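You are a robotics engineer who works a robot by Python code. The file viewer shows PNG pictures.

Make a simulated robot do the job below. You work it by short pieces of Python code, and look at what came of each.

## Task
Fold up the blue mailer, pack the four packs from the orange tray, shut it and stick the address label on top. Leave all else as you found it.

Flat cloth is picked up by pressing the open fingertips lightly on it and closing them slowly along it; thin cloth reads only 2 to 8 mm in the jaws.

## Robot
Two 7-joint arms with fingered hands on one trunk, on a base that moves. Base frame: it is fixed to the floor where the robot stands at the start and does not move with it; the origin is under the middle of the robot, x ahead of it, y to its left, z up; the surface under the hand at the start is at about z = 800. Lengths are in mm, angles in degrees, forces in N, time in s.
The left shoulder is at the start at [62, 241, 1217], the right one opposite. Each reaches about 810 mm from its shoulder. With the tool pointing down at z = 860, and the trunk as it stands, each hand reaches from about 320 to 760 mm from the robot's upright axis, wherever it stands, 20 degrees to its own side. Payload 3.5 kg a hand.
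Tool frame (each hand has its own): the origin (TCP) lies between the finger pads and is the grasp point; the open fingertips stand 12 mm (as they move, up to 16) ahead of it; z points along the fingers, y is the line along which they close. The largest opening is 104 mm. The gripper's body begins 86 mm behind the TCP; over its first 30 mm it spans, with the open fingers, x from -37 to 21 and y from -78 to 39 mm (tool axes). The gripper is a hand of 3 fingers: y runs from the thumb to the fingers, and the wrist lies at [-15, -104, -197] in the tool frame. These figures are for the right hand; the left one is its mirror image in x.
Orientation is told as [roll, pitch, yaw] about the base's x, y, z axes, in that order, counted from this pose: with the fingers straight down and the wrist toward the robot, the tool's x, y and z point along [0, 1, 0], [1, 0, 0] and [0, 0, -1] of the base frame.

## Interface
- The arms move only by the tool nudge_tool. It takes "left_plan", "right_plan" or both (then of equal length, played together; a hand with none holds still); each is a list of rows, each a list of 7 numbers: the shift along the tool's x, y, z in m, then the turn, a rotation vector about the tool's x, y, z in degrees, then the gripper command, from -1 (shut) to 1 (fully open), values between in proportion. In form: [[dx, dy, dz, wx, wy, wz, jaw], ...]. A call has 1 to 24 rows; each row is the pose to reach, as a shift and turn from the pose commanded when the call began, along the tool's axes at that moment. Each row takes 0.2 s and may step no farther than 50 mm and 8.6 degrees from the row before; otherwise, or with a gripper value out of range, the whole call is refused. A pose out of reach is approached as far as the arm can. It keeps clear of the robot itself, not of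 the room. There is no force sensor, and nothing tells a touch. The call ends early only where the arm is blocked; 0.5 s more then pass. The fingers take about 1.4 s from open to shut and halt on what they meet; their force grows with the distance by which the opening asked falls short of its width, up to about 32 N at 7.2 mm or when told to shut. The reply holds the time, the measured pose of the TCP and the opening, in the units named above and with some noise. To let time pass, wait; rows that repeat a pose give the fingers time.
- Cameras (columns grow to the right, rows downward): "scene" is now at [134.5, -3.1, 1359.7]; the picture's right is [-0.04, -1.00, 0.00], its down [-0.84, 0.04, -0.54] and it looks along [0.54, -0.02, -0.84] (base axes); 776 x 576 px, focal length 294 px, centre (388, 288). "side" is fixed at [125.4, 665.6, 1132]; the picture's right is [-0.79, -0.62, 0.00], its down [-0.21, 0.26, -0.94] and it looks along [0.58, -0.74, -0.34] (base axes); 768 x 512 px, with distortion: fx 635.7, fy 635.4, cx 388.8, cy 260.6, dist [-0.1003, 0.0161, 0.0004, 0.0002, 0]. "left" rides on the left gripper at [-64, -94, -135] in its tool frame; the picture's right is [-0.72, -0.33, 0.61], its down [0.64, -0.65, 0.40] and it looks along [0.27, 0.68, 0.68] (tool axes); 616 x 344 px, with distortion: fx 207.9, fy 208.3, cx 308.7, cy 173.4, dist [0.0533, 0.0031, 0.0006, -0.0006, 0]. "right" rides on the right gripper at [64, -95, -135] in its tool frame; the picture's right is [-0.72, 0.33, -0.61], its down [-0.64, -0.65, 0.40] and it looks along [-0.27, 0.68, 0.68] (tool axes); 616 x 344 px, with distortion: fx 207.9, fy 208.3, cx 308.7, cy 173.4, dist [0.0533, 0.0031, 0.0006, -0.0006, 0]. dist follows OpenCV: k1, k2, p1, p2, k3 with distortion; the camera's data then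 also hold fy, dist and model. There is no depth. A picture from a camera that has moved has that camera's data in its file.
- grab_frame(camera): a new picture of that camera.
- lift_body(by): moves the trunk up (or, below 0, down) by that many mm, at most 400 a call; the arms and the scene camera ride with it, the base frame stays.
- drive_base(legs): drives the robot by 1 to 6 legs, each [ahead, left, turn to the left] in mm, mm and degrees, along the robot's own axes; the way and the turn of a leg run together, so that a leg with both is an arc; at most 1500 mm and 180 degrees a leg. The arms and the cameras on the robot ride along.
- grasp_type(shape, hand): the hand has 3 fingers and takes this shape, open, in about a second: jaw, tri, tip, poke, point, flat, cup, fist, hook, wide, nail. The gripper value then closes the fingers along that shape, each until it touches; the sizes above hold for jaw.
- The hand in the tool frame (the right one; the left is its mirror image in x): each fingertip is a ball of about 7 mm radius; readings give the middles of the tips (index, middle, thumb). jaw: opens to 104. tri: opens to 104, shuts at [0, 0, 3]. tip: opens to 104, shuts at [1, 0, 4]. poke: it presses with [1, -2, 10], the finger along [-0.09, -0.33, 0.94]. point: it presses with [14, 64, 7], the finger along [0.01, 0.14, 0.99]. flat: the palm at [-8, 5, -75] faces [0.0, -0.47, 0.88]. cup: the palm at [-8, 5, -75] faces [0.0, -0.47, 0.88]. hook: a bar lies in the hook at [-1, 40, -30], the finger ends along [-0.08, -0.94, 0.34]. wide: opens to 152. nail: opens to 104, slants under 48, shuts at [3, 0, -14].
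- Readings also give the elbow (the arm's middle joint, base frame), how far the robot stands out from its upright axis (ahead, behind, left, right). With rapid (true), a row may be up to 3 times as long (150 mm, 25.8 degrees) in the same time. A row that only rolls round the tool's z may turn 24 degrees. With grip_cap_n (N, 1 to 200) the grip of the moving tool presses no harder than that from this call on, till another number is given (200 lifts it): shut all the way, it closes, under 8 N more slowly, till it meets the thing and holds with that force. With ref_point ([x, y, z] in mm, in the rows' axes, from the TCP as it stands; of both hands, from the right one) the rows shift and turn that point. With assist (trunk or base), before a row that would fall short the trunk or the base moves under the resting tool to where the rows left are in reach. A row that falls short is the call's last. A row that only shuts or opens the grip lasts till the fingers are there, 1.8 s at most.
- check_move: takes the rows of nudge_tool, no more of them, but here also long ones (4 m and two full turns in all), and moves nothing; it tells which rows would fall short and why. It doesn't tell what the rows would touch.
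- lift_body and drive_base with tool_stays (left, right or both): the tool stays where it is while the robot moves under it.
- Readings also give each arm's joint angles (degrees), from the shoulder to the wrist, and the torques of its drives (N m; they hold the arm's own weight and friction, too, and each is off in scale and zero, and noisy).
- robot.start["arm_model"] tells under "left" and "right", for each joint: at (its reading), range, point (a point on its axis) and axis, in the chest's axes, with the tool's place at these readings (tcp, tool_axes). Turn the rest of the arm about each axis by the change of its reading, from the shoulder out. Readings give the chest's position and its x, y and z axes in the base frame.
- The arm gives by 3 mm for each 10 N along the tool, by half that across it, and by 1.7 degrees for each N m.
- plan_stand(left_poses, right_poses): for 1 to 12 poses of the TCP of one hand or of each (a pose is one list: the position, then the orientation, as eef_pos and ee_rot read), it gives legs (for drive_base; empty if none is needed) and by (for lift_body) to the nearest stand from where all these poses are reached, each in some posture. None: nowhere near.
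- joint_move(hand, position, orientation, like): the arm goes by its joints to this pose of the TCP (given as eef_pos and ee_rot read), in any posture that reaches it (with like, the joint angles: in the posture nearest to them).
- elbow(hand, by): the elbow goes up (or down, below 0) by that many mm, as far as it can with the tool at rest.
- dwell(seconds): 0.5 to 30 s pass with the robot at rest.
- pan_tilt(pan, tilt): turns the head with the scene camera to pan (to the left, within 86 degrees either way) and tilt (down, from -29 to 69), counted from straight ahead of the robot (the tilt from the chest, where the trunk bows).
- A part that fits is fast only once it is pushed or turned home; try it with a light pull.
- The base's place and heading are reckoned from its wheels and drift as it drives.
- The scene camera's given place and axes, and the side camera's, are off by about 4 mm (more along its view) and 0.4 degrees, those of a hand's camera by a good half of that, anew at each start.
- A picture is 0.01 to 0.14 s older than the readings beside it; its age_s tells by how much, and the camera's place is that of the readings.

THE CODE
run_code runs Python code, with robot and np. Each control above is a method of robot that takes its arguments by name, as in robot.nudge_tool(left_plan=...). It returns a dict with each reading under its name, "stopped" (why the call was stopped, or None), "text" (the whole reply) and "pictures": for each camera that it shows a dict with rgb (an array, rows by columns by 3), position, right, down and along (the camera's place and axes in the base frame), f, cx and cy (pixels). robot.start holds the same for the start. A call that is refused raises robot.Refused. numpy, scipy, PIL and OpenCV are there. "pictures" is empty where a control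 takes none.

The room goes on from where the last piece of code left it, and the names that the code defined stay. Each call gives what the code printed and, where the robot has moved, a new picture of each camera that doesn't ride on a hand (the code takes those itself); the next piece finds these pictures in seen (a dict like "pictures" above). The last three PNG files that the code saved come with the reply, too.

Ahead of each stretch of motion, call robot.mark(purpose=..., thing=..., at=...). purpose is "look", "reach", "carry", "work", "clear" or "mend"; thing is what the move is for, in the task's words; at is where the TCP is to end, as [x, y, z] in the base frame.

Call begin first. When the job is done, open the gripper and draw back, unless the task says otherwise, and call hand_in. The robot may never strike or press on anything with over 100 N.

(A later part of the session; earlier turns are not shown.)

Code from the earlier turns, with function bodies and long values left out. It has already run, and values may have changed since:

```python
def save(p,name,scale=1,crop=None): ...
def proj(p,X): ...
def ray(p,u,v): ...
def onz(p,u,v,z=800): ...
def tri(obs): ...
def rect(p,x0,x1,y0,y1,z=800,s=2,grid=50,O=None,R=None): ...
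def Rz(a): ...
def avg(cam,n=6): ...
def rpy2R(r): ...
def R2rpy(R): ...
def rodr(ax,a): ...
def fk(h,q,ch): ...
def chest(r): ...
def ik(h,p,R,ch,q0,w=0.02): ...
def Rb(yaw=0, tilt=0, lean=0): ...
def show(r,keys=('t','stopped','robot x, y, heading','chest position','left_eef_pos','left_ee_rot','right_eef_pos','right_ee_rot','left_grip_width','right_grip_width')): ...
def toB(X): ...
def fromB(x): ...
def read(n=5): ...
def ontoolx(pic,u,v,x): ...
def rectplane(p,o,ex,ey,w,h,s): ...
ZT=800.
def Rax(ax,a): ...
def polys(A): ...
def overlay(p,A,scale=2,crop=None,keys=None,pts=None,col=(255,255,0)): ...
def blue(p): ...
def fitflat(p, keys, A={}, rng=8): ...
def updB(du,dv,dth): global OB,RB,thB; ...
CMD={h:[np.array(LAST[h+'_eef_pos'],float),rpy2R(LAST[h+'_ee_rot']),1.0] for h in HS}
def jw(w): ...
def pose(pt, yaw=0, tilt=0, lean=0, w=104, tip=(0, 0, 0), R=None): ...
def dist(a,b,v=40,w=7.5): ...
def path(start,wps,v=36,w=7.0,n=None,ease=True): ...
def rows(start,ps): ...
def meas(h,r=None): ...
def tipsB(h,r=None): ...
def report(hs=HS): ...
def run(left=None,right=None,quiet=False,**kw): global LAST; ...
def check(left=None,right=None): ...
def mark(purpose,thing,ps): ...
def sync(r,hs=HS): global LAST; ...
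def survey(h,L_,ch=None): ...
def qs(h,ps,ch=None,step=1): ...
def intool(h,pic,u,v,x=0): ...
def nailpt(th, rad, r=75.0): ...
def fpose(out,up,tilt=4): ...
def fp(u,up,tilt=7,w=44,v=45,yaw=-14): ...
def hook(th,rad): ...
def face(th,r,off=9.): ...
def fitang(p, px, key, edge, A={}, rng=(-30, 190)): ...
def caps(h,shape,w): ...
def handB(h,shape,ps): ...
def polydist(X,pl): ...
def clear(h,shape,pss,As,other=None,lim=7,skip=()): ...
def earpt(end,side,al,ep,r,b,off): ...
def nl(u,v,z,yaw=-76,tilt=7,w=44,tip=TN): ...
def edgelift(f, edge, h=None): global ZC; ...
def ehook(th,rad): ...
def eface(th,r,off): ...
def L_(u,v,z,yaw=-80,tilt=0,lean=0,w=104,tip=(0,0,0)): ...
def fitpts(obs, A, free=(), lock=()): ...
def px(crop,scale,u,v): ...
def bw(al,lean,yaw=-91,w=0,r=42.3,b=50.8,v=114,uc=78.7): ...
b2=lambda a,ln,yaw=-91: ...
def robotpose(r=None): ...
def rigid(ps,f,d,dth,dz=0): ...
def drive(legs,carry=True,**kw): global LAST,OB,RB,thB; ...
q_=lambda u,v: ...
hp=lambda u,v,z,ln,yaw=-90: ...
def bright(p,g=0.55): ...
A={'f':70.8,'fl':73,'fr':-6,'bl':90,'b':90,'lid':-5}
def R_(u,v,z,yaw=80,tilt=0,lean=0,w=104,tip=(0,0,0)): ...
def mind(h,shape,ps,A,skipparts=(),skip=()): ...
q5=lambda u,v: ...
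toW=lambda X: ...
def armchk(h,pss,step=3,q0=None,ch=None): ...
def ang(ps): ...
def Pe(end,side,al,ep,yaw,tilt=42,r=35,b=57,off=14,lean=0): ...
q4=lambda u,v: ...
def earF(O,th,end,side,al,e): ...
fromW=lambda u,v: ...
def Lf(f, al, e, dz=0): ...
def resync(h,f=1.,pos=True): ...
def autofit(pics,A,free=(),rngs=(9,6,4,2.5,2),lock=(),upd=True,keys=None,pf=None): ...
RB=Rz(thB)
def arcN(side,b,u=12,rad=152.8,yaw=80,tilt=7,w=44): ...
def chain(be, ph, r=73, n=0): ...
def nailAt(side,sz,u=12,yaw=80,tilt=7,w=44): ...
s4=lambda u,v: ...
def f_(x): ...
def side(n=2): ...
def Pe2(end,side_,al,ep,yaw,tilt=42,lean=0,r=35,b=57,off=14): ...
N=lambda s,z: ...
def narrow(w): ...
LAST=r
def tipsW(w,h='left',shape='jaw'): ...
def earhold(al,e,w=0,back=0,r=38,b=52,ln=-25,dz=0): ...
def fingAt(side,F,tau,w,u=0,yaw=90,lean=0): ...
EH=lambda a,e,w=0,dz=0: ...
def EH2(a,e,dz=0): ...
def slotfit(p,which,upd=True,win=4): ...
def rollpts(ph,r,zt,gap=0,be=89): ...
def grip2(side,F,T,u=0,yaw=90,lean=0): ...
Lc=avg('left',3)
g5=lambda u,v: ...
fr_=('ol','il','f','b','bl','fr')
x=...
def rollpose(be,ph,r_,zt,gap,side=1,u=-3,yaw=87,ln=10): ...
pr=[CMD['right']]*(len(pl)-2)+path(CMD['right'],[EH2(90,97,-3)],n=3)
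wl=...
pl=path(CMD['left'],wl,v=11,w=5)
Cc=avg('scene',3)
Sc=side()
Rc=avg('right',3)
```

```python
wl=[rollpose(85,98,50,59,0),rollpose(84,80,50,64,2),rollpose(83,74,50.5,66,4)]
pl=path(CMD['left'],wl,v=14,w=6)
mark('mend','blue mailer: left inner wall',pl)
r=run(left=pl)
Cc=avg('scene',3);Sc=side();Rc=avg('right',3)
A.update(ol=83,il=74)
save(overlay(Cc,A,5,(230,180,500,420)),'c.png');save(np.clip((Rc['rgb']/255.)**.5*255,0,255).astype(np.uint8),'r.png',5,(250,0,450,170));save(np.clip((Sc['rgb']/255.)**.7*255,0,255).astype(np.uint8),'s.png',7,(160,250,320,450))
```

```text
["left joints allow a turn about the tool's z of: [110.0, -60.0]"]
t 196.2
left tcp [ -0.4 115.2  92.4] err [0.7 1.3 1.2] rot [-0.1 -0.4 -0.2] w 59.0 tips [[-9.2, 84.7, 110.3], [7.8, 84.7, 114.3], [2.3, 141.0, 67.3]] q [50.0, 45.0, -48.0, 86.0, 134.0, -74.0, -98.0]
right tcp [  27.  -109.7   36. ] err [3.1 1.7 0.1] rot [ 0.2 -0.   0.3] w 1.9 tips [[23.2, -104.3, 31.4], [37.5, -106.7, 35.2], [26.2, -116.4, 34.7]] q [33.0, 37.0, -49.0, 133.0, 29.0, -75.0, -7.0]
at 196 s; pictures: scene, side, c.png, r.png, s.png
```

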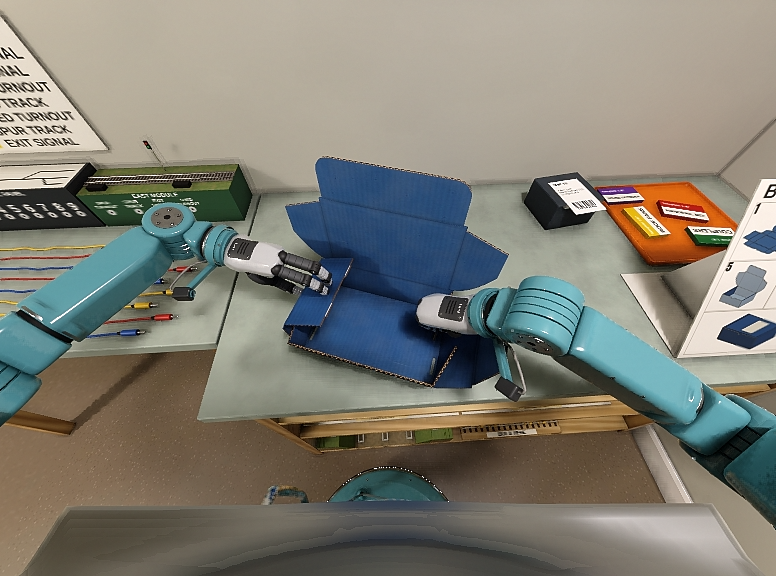

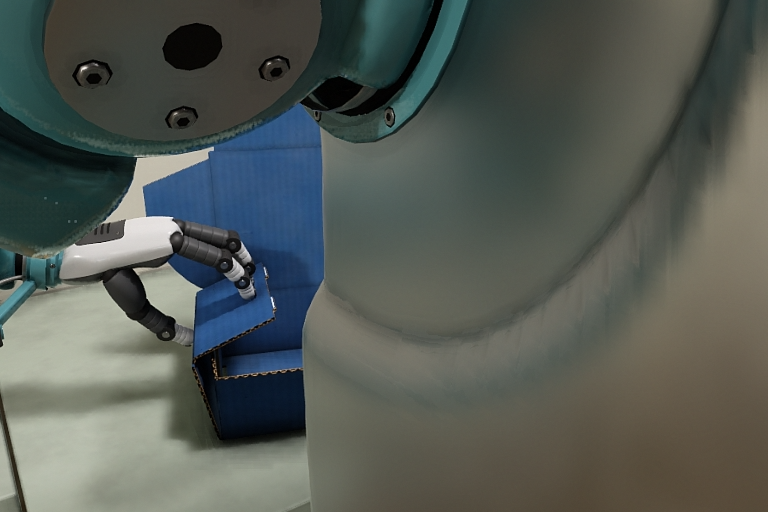

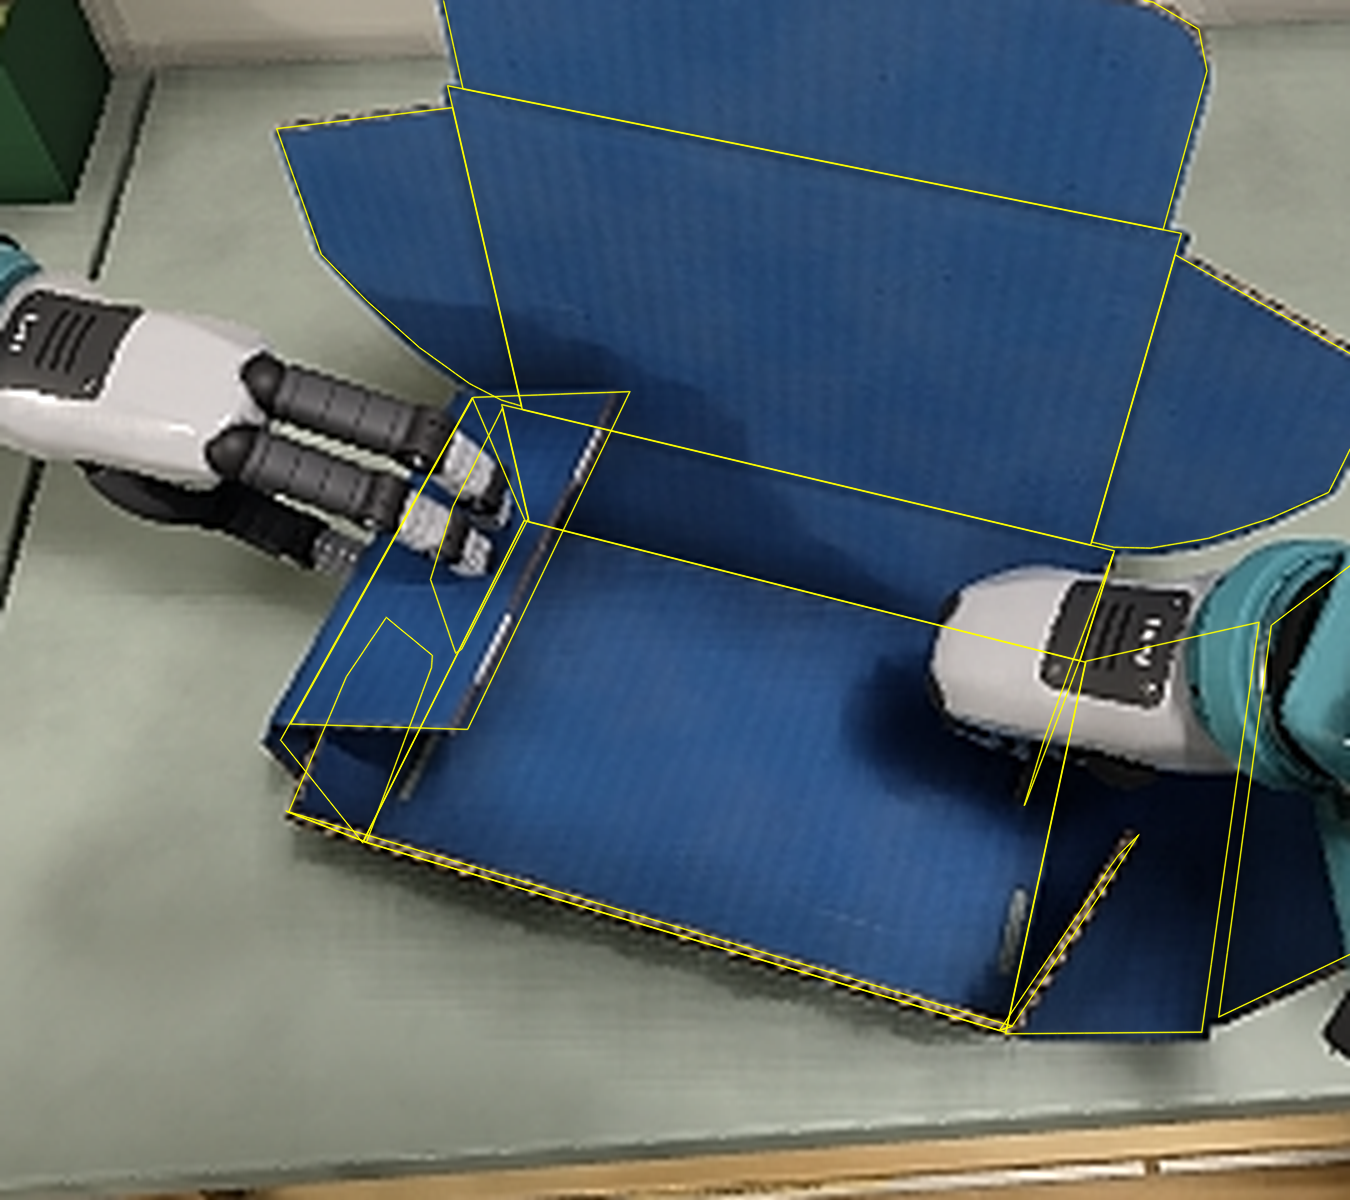

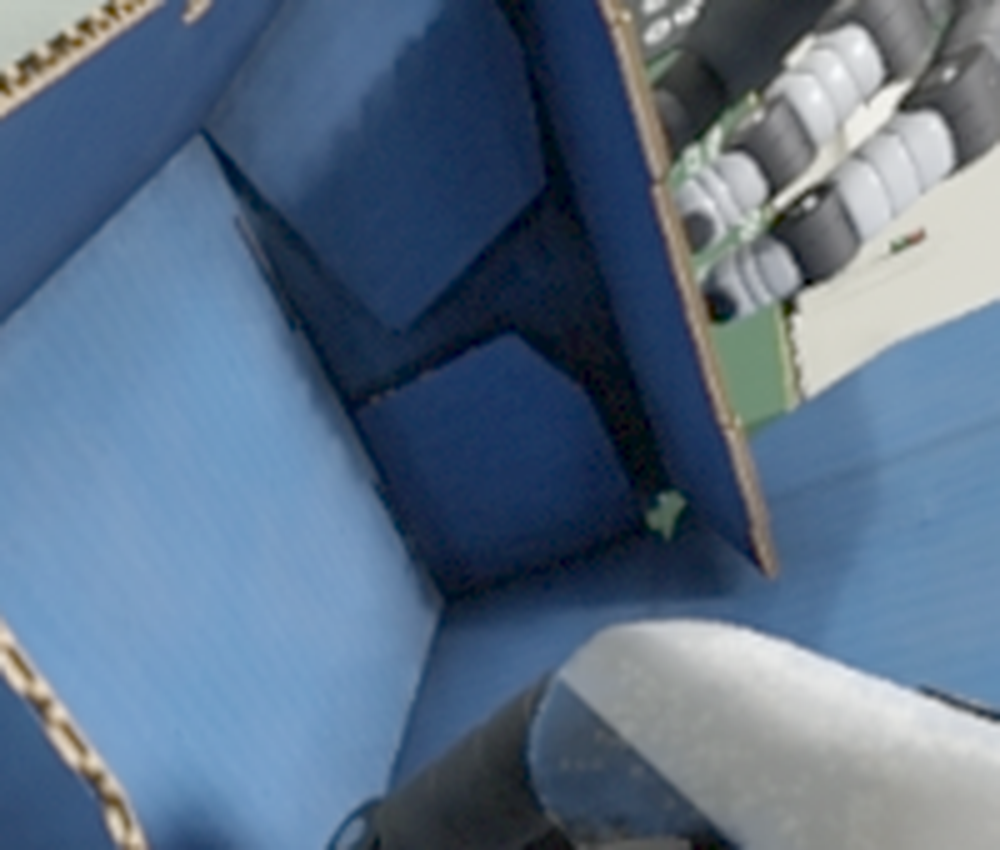

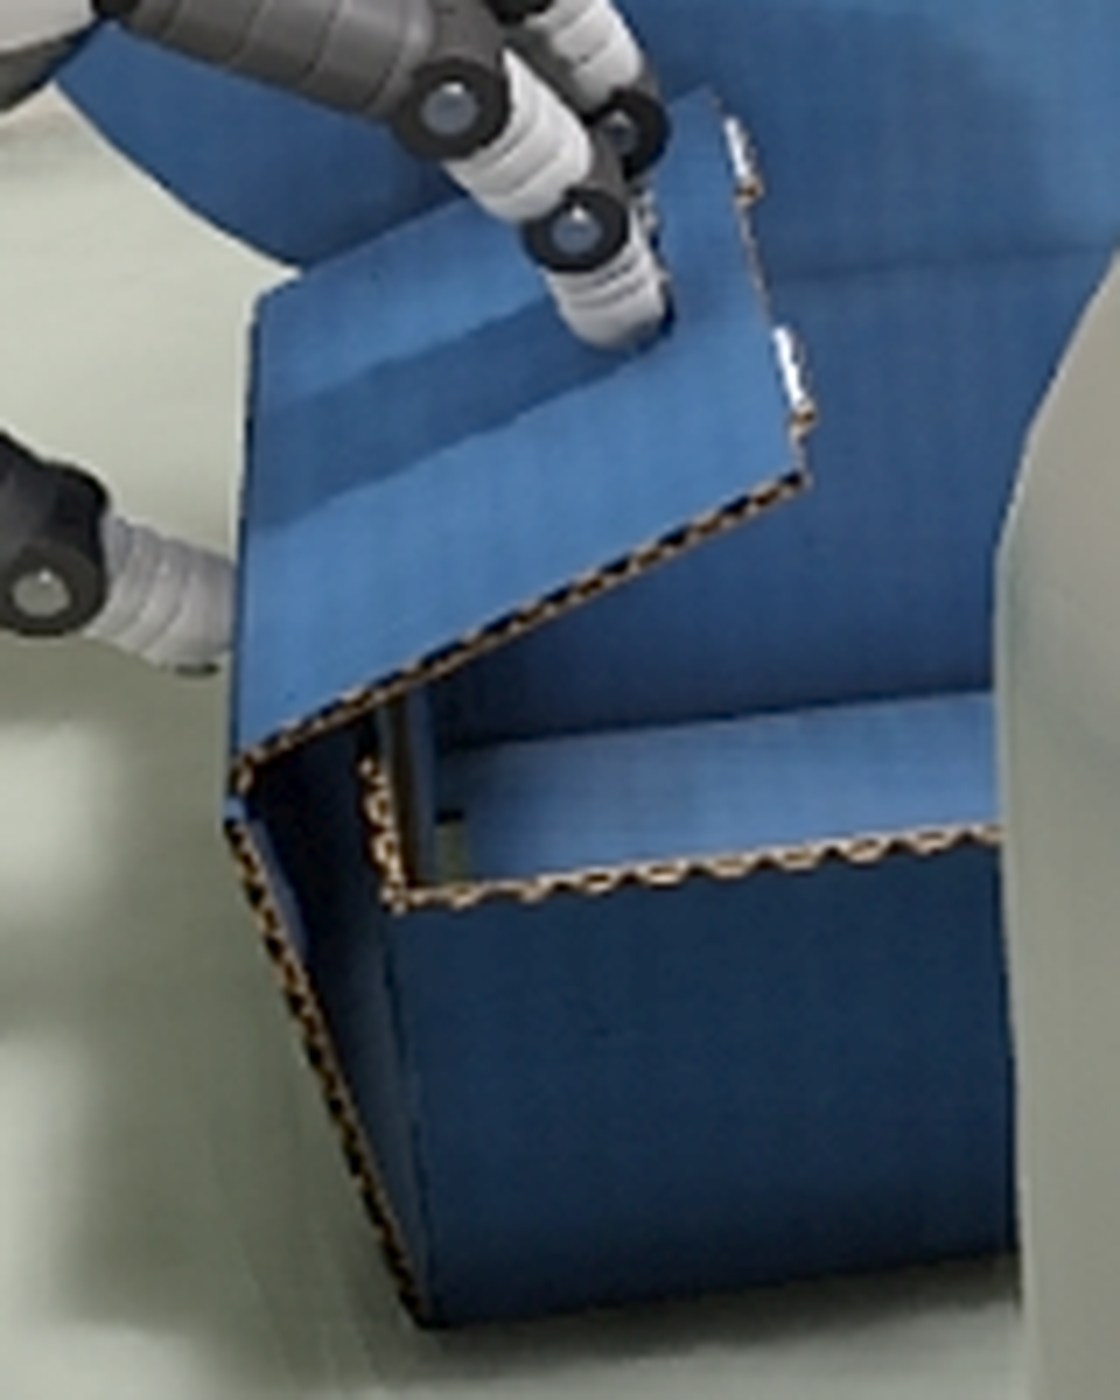

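```python
import inspect
S=side(4);C=avg('scene',4);Lc=avg('left',4)
save(S,'a.png',2,(150,100,768,512));save(C,'b.png',3.5,(240,170,560,420));save(Lc,'c.png',2)
```

```text
at 196 s; pictures: a.png, b.png, c.png
```

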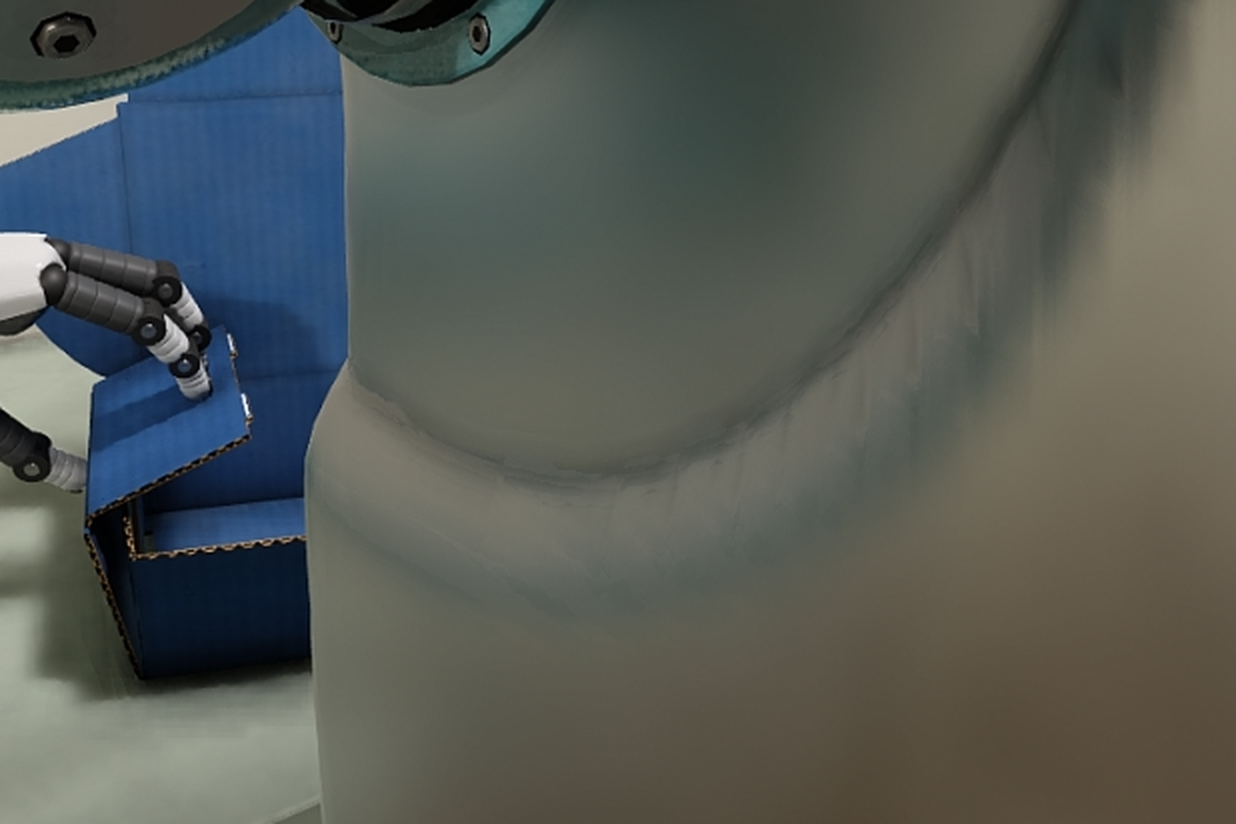

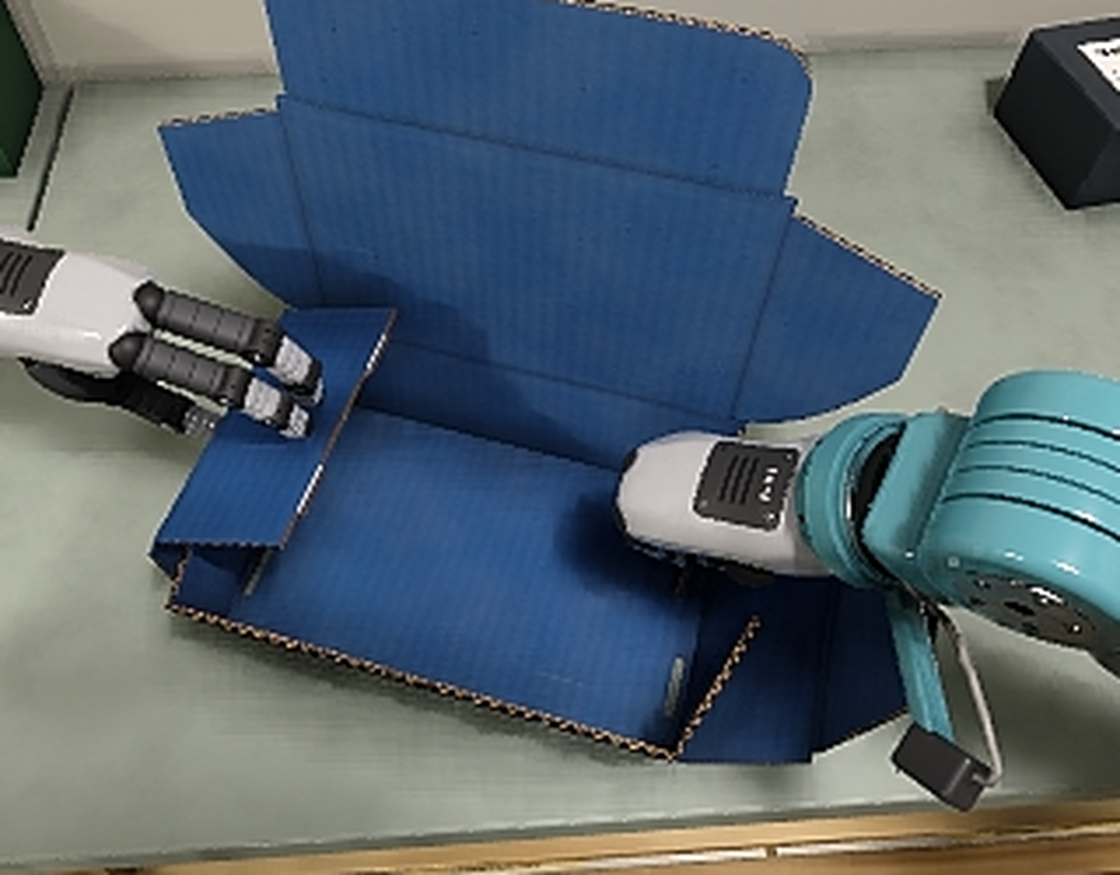

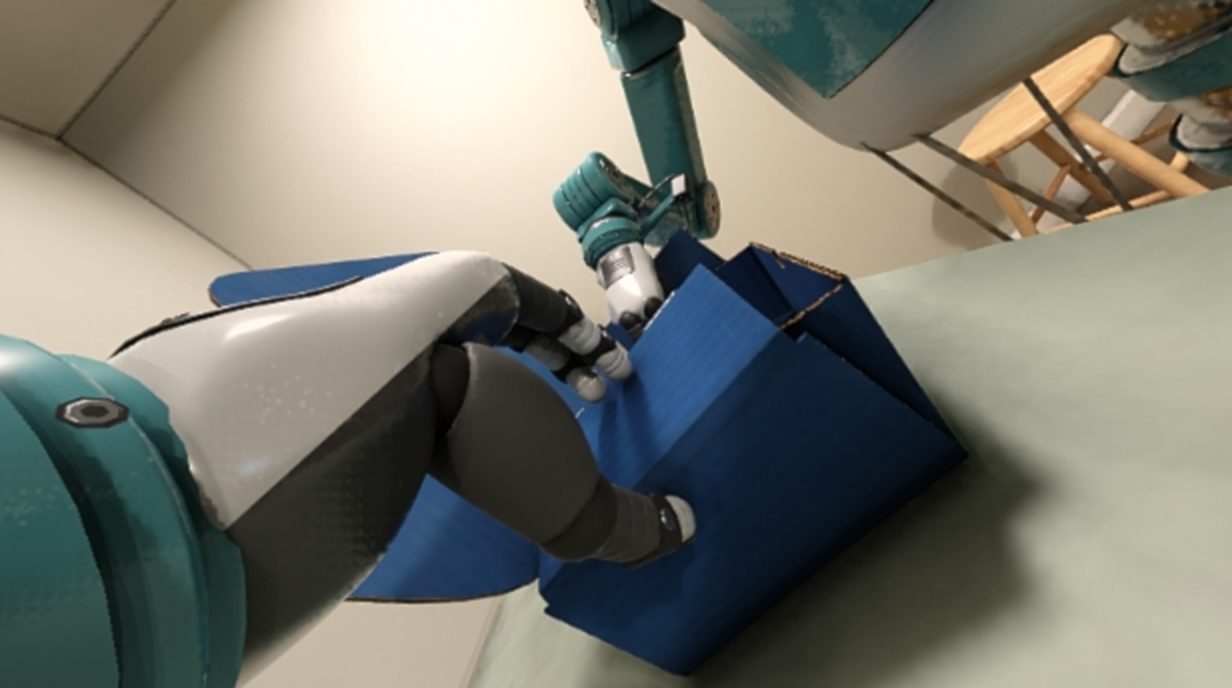

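```python
report()
print(chest(LAST))
for w in (0,30,60,80,104): print(w,np.round(tipsW(w,'left'),1).tolist())
def FT(F,T,roll=0,h='left',which=0.5):
    # pose with the finger point (0 index .. 1 middle) at F and the thumb ball at T (B frame, z over table); roll about the thumb->finger line
    F=np.array(F,float);T=np.array(T,float);d=np.linalg.norm(F-T)
    g=lambda w:(lambda i,m,t:(i+(m-i)*which,t))(*tipsW(w,h))
    ws=np.linspace(0,104,53);ds=[np.linalg.norm(np.subtract(*g(w))) for w in ws];w=float(np.interp(d,ds,ws))
    f,t=g(w);e=(F-T)/d
    R=Rb(np.degrees(np.arctan2(e[1],e[0])),np.degrees(np.arcsin(e[2])),0)
    a=R@(f-t);a/=np.linalg.norm(a);ax=np.cross(a,e);s=np.linalg.norm(ax)
    if s>1e-9: R=Rax(ax/s,np.degrees(np.arcsin(s)))@R
    R=Rax(e,roll)@R
    return pose(F,w=w,tip=f,R=R)
def tipsP(ps,h='left'):
    w=(ps[2]+1)*52;return np.array([toB(ps[0]+ps[1]@t)-[0,0,ZT] for t in tipsW(w,h)]).round(1)
print(tipsP(CMD['left']),ang(CMD['left']))
print(chain(78,77,55,9),chain(87,68,55,9))
for ph in (68,80,93,110,125,140,155,170,180): print(ph,chain(87,ph,52,9).round(1),chain(87,ph,45,9).round(1))
A.update(ol=78,il=77)
save(overlay(S,A,3,(150,220,400,480),keys=['ol','il','f','fl','floor']),'a.png');save(overlay(C,A,4,(250,220,500,410),keys=['ol','il','f','fl','floor','b','fr']),'b.png')
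```

```text
left tcp [ -0.4 115.2  92.4] err [0.7 1.3 1.2] rot [-0.1 -0.4 -0.2] w 59.0 tips [[-9.2, 84.7, 110.3], [7.8, 84.7, 114.3], [2.3, 141.0, 67.3]] q [50.0, 45.0, -48.0, 86.0, 134.0, -74.0, -98.0]
right tcp [  27.  -109.7   36. ] err [3.1 1.7 0.1] rot [ 0.2 -0.   0.3] w 1.9 tips [[23.2, -104.3, 31.4], [37.5, -106.7, 35.2], [26.2, -116.4, 34.7]] q [33.0, 37.0, -49.0, 133.0, 29.0, -75.0, -7.0]
(array([ 181.6,  351.7, 1165. ]), array([[ 9.255e-01,  3.466e-01,  1.526e-01],
       [-3.420e-01,  9.380e-01, -5.630e-02],
       [-1.627e-01, -1.000e-04,  9.867e-01]]))
0 [[-6.0, 7.0, 4.0], [11.0, 7.0, 4.0], [-0.0, -8.0, 3.0]]
30 [[-6.0, 22.0, 3.7], [11.2, 22.0, 3.5], [-0.0, -23.0, 2.9]]
60 [[-6.0, 37.0, 3.4], [11.5, 37.0, 3.0], [-0.0, -38.0, 2.7]]
80 [[-6.0, 46.6, 3.2], [11.5, 46.8, 3.3], [-0.0, -47.6, 2.4]]
104 [[-6.0, 58.0, 3.0], [11.5, 58.5, 3.6], [-0.0, -59.0, 2.0]]
[[ -8.9  83.  110.1]
 [  8.3  84.1 113.4]
 [  1.9 141.4  65.9]] [-95.   38.4  12.8]
[-32.99682303 113.74176881] [-45.37694357 115.06724725]
68 [-42.7 113.8] [-36.3 110.8]
80 [-48.5 103.8] [-41.7 102.2]
93 [-52.5  91.8] [-45.5  91.8]
110 [-53.5  75.5] [-46.8  77.5]
125 [-50.5  61.5] [-44.5  65.2]
140 [-44.   48.7] [-39.2  53.9]
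155 [-34.6  38.1] [-31.3  44.3]
170 [-22.9  30.4] [-21.3  37.2]
180 [-14.2  27. ] [-13.8  34. ]
at 196 s; pictures: a.png, b.png
```

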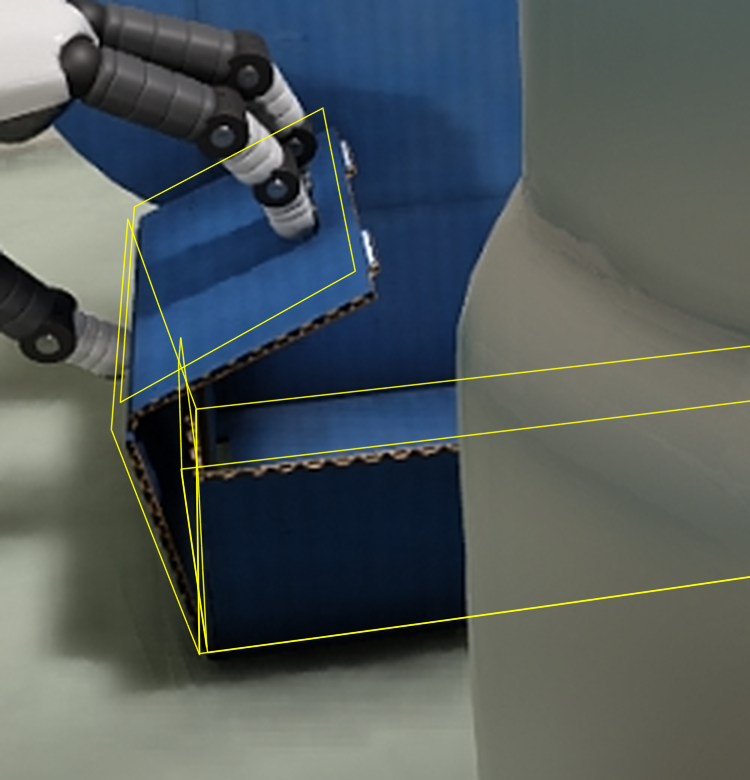

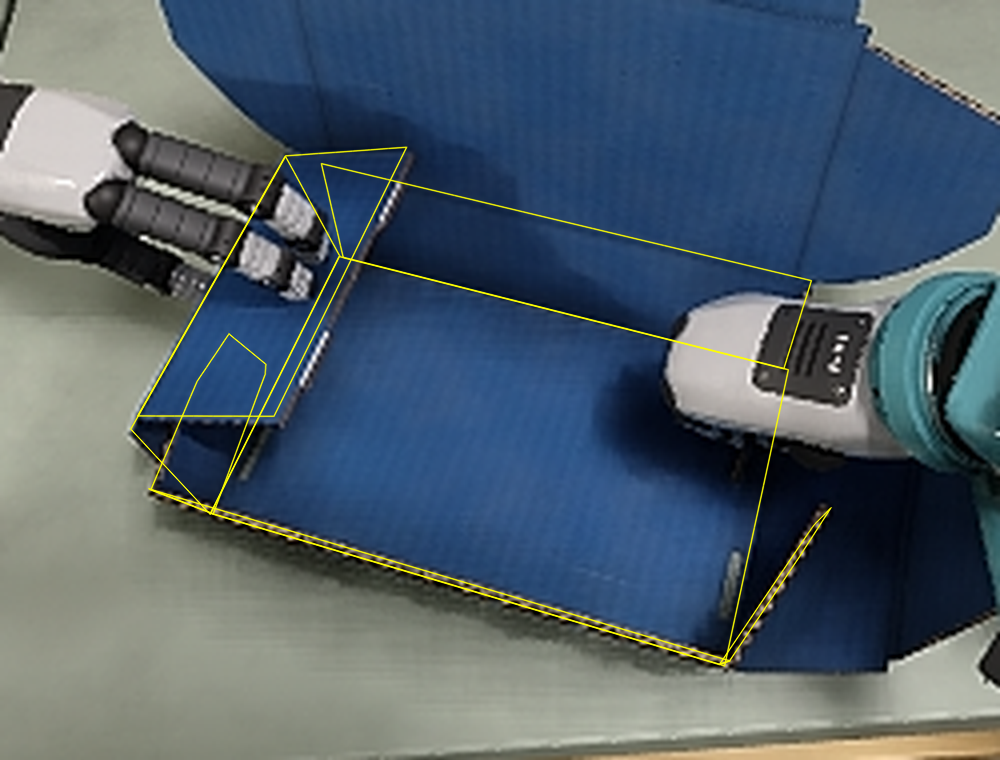

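```python
def Pin(be,a,r=57):
    b=np.radians(be);a=np.radians(a);return np.array([120.3+76.7*np.cos(b)-r*np.cos(a)+8.5*np.sin(a),1.5+76.7*np.sin(b)+r*np.sin(a)+8.5*np.cos(a)])
ch0=chest(LAST)
F0=tipsB('left')[0]
wA=[FT([-9,84.5,110],[-22,160,70],6,which=0),
    FT([-9,84,109.5],[-62,163,72],4,which=0),
    FT([-9,83,109],[-98,140,74],2,which=0),
    FT([-9,82,108],[-113,110,70],0,which=0),
    FT([-9,81,107],[-106,100,61],0,which=0)]
wB=[FT([-9,*Pin(85,20)],[-96,99,60],0,which=0),FT([-9,*Pin(86,17)],[-86.5,98,59],0,which=0)]
wC=[FT([-8,Pin(87,0)[0],89],[-86.5,98,59],0,which=0)]+[FT([-3,120.3+chain(87,ph,35,9)[0],chain(87,ph,35,9)[1]],[-86.5,98,58],ro,which=1) for ph,ro in ((110,0),(125,2),(140,5),(155,8),(170,10),(182,12))]
for p in wA+wB+wC: print(ang(p),round((p[2]+1)*52),tipsP(p).tolist())
PA=path(CMD['left'],wA)
A.update(ol=81,il=73)
clear('left','jaw',PA,A,other=('right','jaw',CMD['right']),skip=('il',))
for dz in (60,110):
    ch=(ch0[0]+[0,0,dz],ch0[1]);print('dz',dz)
    q=ik('left',*CMD['left'][:2],ch,np.array(LAST['left_joint angles']))[0]
    armchk('left',PA+wB+wC,3,q0=q,ch=ch);armchk('right',[CMD['right']],ch=ch)
```

```text
[-75.8  28.4   3.9] 72 [[-9.0, 84.5, 110.0], [7.8, 89.3, 111.3], [-22.0, 160.0, 70.0]]
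[-52.6  22.2   2.7] 88 [[-9.0, 84.0, 109.5], [4.9, 94.6, 110.2], [-62.0, 163.0, 72.0]]
[-29.4  18.9   1. ] 98 [[-9.0, 83.0, 109.0], [-0.0, 98.0, 109.0], [-98.0, 140.0, 74.0]]
[-11.9  19.9  -1.1] 101 [[-9.0, 82.0, 108.0], [-4.7, 99.0, 107.4], [-113.0, 110.0, 70.0]]
[-7.6 25.4 -1.5] 95 [[-9.0, 81.0, 107.0], [-6.0, 98.2, 106.4], [-106.0, 100.0, 61.0]]
[-10.8  27.2  -1.7] 87 [[-9.0, 76.3, 105.4], [-5.2, 93.4, 104.9], [-96.0, 99.0, 60.0]]
[-13.2  28.8  -2. ] 78 [[-9.0, 73.6, 102.8], [-4.6, 90.5, 102.4], [-86.5, 98.0, 59.0]]
[-17.3  20.1  -1.4] 75 [[-8.0, 67.3, 89.0], [-2.6, 83.9, 88.7], [-86.5, 98.0, 59.0]]
[-17.9  15.1   2. ] 72 [[-8.3, 66.4, 79.7], [-3.0, 83.1, 80.5], [-86.5, 98.0, 58.0]]
[-17.2   8.4   3.1] 70 [[-8.1, 67.6, 69.3], [-3.0, 84.3, 70.5], [-86.5, 98.0, 58.0]]
[-14.8   1.8   5.3] 69 [[-7.5, 71.1, 59.3], [-3.0, 87.9, 61.2], [-86.5, 98.0, 58.0]]
[-10.8  -4.    7.5] 68 [[-6.5, 76.7, 50.6], [-3.0, 93.7, 53.2], [-86.5, 98.0, 58.0]]
[-5.7 -8.5  8.9] 69 [[-5.2, 84.1, 44.0], [-3.0, 101.2, 46.9], [-86.5, 98.0, 58.0]]
[ -0.8 -11.   10.6] 70 [[-4.0, 91.1, 40.1], [-3.0, 108.2, 43.5], [-86.5, 98.0, 58.0]]
0 ol:thumbtip 6
10 f:thumbtip 6, fl:thumbtip 6
11 f:thumbtip 7
12 f:thumbtip 6
13 f:thumbtip 3
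dz 60
0 [  46.   43.  -50.   80.  131.  -71. -103.] 0.0 0.0 elbowW [-257.  599. 1043.] wristW [ -2. 499. 987.] board 788
3 [ 43.  55. -53. 101. 121. -49. -80.] 0.0 0.0 elbowW [-292.  643. 1072.] wristW [ -58.  497. 1022.] board 787
6 [ 40.  65. -59. 120.  89. -25. -38.] 0.0 0.0 elbowW [-322.  673. 1102.] wristW [-131.  478. 1038.] board 775
9 [ 14.  58. -36. 134.  35. -39.  14.] 0.0 0.0 elbowW [-373.  655. 1049.] wristW [-195.  439. 1047.] board 748
12 [ -3.  40. -29. 140.   3. -50.  29.] 0.0 0.0 elbowW [-438.  593.  982.] wristW [-248.  393. 1031.] board 712
15 [ -4.  41. -29. 136.   2. -37.  29.] 0.0 0.0 elbowW [-442.  597.  987.] wristW [-244.  400. 1006.] board 715
18 [ 15.  38. -39. 135.  15. -69.  22.] 0.0 0.0 elbowW [-363.  578.  975.] wristW [-201.  361. 1047.] board 673
21 [ 26.  25. -44. 127.  11. -97.  26.] 0.0 0.0 elbowW [-310.  519.  958.] wristW [-164.  305. 1065.] board 613
22 [  27.   23.  -45.  125.    9. -102.   28.] 0.0 0.0 elbowW [-303.  506.  956.] wristW [-157.  293. 1065.] board 600
0 [ 27.  37. -52. 126.  23. -65.  -9.] 0.0 0.0 elbowW [-318. -236.  984.] wristW [-174.    0. 1027.] board 220
dz 110
0 [  44.   39.  -51.   71.  130.  -73. -110.] 0.0 0.0 elbowW [-255.  579. 1076.] wristW [ -2. 499. 987.] board 788
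3 [ 39.  51. -54.  93. 122. -49. -88.] 0.0 0.0 elbowW [-293.  628. 1099.] wristW [ -58.  497. 1022.] board 787
6 [ 37.  61. -62. 112.  95. -21. -50.] 0.0 0.0 elbowW [-322.  661. 1130.] wristW [-131.  478. 1038.] board 775
9 [  6.  51. -33. 126.  36. -35.   2.] 0.0 0.0 elbowW [-397.  632. 1067.] wristW [-195.  439. 1047.] board 748
12 [-11.  30. -22. 132.   7. -41.  14.] 0.0 0.0 elbowW [-480.  549. 1012.] wristW [-248.  393. 1031.] board 712
15 [-10.  32. -24. 126.   9. -28.  13.] 0.0 0.0 elbowW [-473.  561. 1017.] wristW [-244.  400. 1006.] board 715
18 [  5.  30. -33. 127.  12. -61.  11.] 0.0 0.0 elbowW [-407.  546. 1002.] wristW [-201.  361. 1047.] board 673
21 [ 15.  18. -37. 121.   2. -88.  16.] 0.0 0.0 elbowW [-360.  488.  984.] wristW [-164.  305. 1065.] board 613
22 [ 16.  16. -38. 118.  -1. -93.  18.] 0.0 0.0 elbowW [-353.  475.  982.] wristW [-157.  294. 1065.] board 601
0 [ 24.  36. -54. 118.  19. -56. -11.] 0.0 0.0 elbowW [-332. -230. 1026.] wristW [-174.    0. 1027.] board 249
at 196 s; pictures: none, as the robot has not moved
```

```python
mark('mend','left side wall of the mailer',[CMD['left']])
r=robot.lift_body(by=100,tool_stays='both');LAST=r;print(r['stopped'],r['t'],r['chest position'],r['robot x, y, heading']);report()
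```

```text
None 198.6 [154.7, 361.0, 1264.3] [127.8, 370.2, -20.4]
left tcp [ -1.5 113.7  91.6] err [-0.5 -0.1  0.4] rot [-0.3  0.1  0. ] w 59.6 tips [[-9.5, 82.1, 110.4], [6.9, 83.4, 113.6], [1.5, 141.8, 65.5]] q [46.0, 33.0, -53.0, 57.0, 132.0, -81.0, -115.0]
right tcp [  26.7 -109.5   35.5] err [ 2.9  1.9 -0.4] rot [ 0.2 -0.   0.2] w 1.9 tips [[22.9, -104.1, 30.9], [37.2, -106.5, 34.7], [25.9, -116.3, 34.2]] q [25.0, 35.0, -54.0, 114.0, 24.0, -55.0, -12.0]
at 199 s; pictures: scene, side
```

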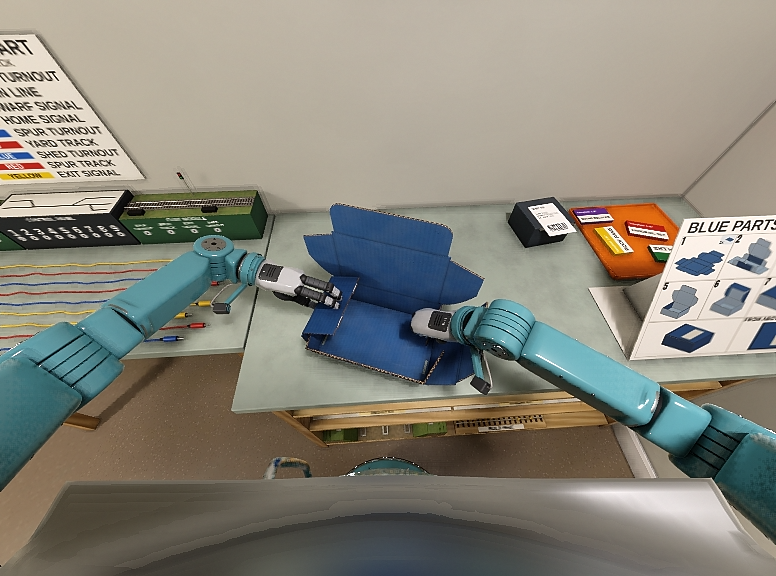

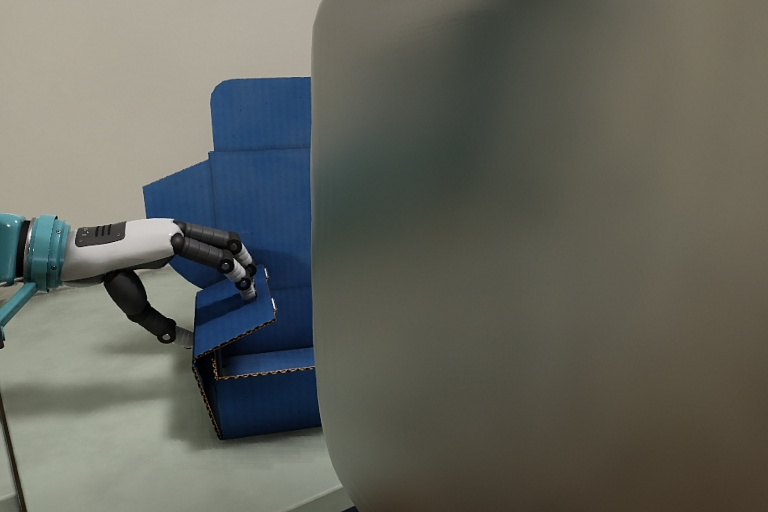

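```python
PA=path(CMD['left'],wA)
check(left=PA)
mark('work','front wall and left side wall of the mailer',PA)
run(left=PA)
S=side(3);C=avg('scene',4);Lc=avg('left',3)
save(overlay(S,A,3,(100,200,400,480),keys=['ol','il','f','fl','floor']),'a.png');save(overlay(C,A,5,(280,250,490,400),keys=['ol','il','f','floor','b','fr']),'b.png');save(Lc,'c.png',2)
```

```text
left 14 ['every row is in reach']
["left joints allow a turn about the tool's z of: [60.0, -50.0]"]
t 201.8
left tcp [-57.3  94.4  87.8] err [0.4 0.7 1.3] rot [ 0.2 -0.  -0.1] w 93.7 tips [[-7.0, 81.3, 108.6], [-5.6, 98.0, 107.4], [-105.5, 101.4, 60.9]] q [-5.0, 38.0, -33.0, 128.0, -5.0, -39.0, 35.0]
right tcp [  25.6 -110.    35.2] err [ 1.7  1.4 -0.7] rot [ 0.2 -0.   0.3] w 1.9 tips [[21.8, -104.6, 30.6], [36.1, -107.0, 34.4], [24.8, -116.7, 33.9]] q [25.0, 35.0, -55.0, 114.0, 24.0, -55.0, -12.0]
at 202 s; pictures: scene, side, a.png, b.png, c.png
```

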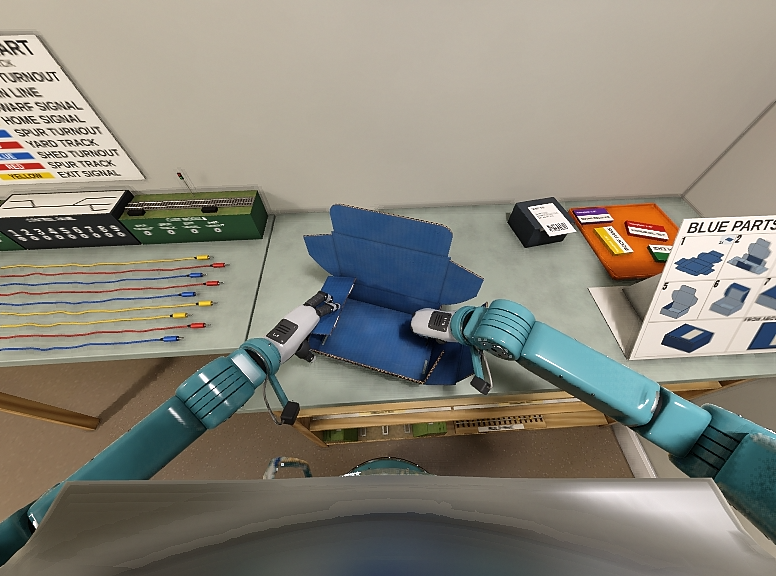

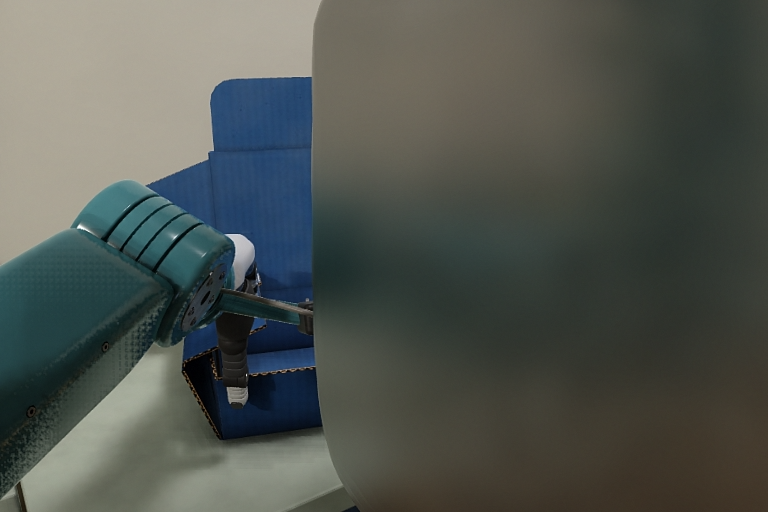

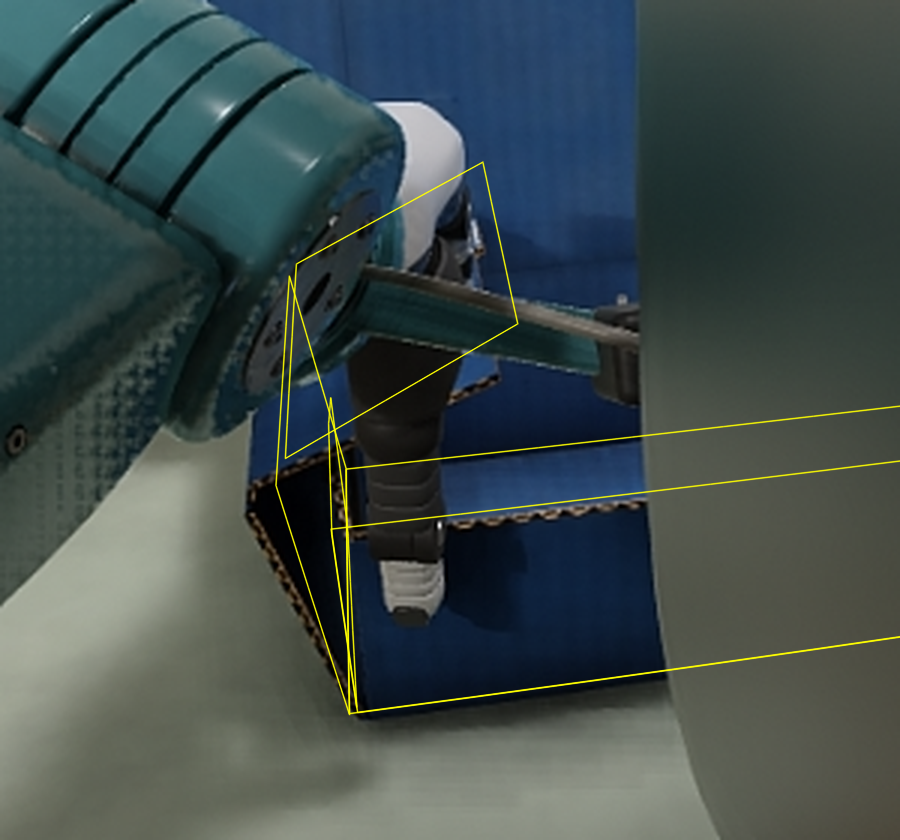

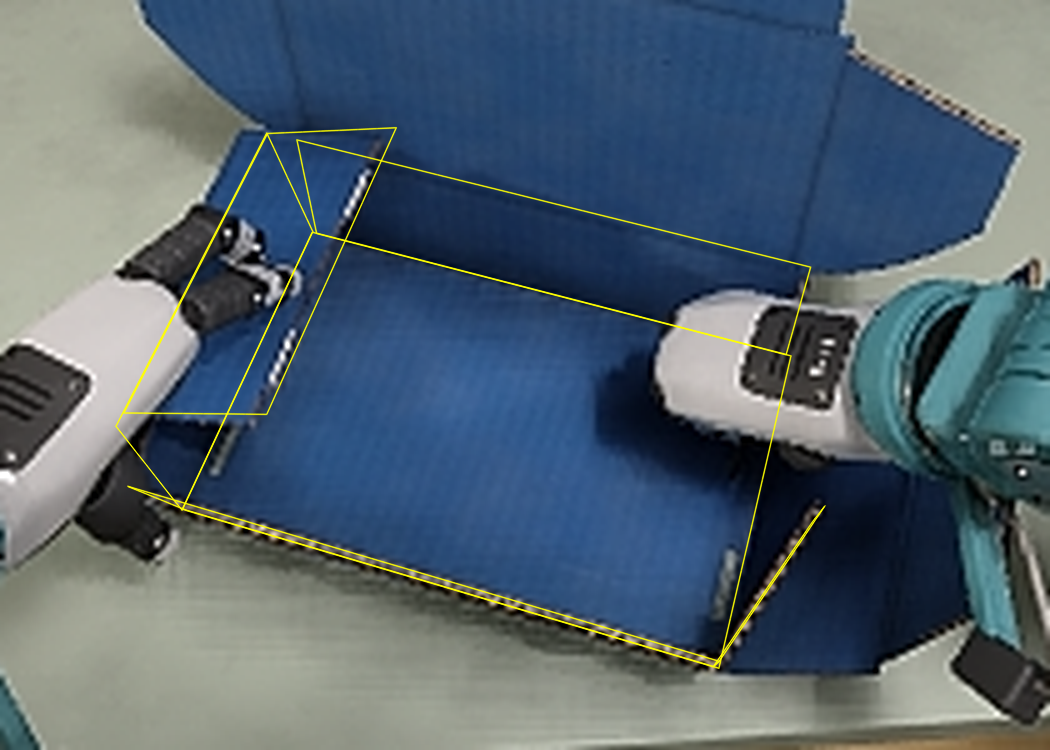

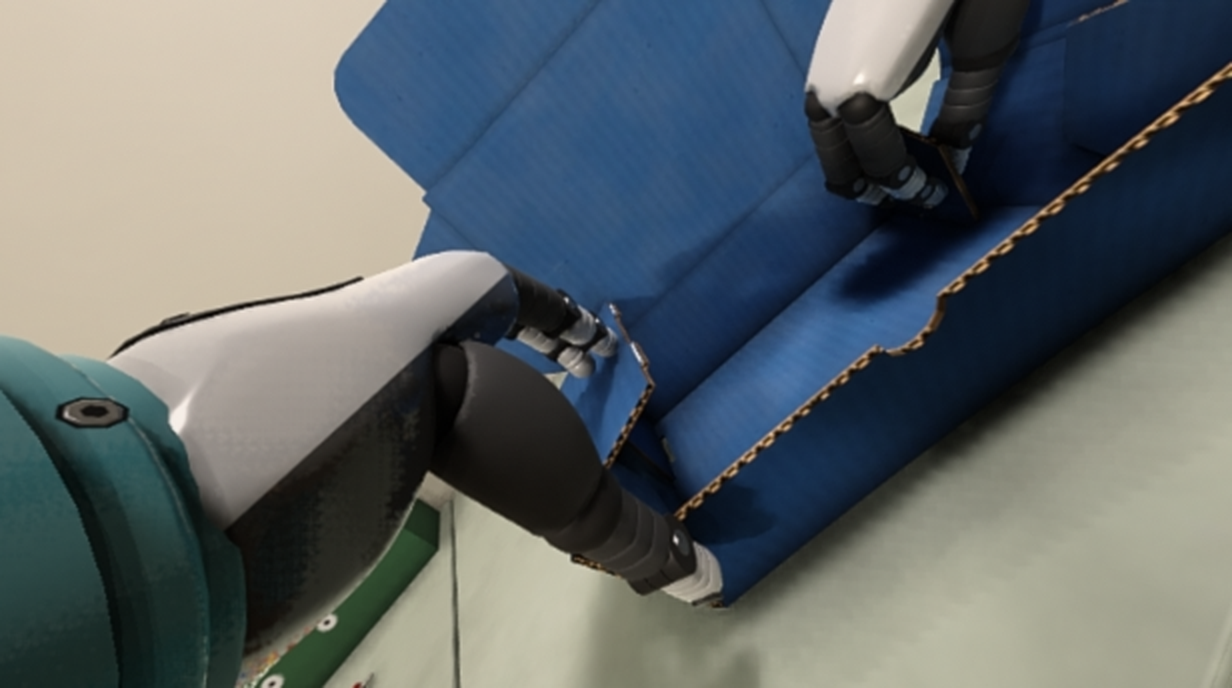

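```python
def onplane(p,uv,axis,val):
    d=RB.T@ray(p,*uv);o=toB(p['position'])-[0,0,ZT];return (o+d*(val-o[axis])/d[axis]).round(1)
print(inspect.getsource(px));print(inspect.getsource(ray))
cr=(100,200,400,480)
for nm,uv,u in [('floor',(357,715),-76.5),('otop',(249,513),-76.5),('strip',(251,490),-72.5),('free',(498,377),-70)]:
    print(nm,onplane(S,px(cr,3,*uv),0,u))
save(S,'a.png',8,(170,320,290,420))
```

```text
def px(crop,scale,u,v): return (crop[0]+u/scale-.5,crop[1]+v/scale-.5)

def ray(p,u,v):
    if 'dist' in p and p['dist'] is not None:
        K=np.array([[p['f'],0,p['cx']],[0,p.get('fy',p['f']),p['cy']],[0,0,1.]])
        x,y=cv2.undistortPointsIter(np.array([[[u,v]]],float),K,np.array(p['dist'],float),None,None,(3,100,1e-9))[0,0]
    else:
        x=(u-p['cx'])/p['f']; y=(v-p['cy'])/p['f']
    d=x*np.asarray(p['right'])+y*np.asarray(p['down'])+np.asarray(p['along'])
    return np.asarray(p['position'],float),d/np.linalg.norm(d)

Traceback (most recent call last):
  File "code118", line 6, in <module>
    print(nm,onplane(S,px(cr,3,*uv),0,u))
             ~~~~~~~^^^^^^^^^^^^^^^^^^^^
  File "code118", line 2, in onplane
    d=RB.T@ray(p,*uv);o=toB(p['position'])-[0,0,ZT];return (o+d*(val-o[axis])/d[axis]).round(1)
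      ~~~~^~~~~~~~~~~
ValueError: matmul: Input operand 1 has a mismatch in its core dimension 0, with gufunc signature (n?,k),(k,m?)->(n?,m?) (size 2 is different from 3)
at 202 s; pictures: none, as the robot has not moved
```

```python
def onplane(p,uv,axis,val):
    d=RB.T@ray(p,*uv)[1];o=toB(p['position'])-[0,0,ZT];return (o+d*(val-o[axis])/d[axis]).round(1)
cr=(100,200,400,480)
for nm,uv,u in [('floor',(357,715),-76.5),('otop',(249,513),-76.5),('strip',(251,490),-72.5),('free',(498,377),-70)]:
    print(nm,onplane(S,px(cr,3,*uv),0,u))
save(S,'a.png',8,(170,320,290,420))
```

```text
floor [-76.5 118.2   1. ]
otop [-76.5 140.3  69.9]
strip [-72.5 139.3  74.7]
free [-70.   70.5  99.5]
at 202 s; pictures: a.png
```

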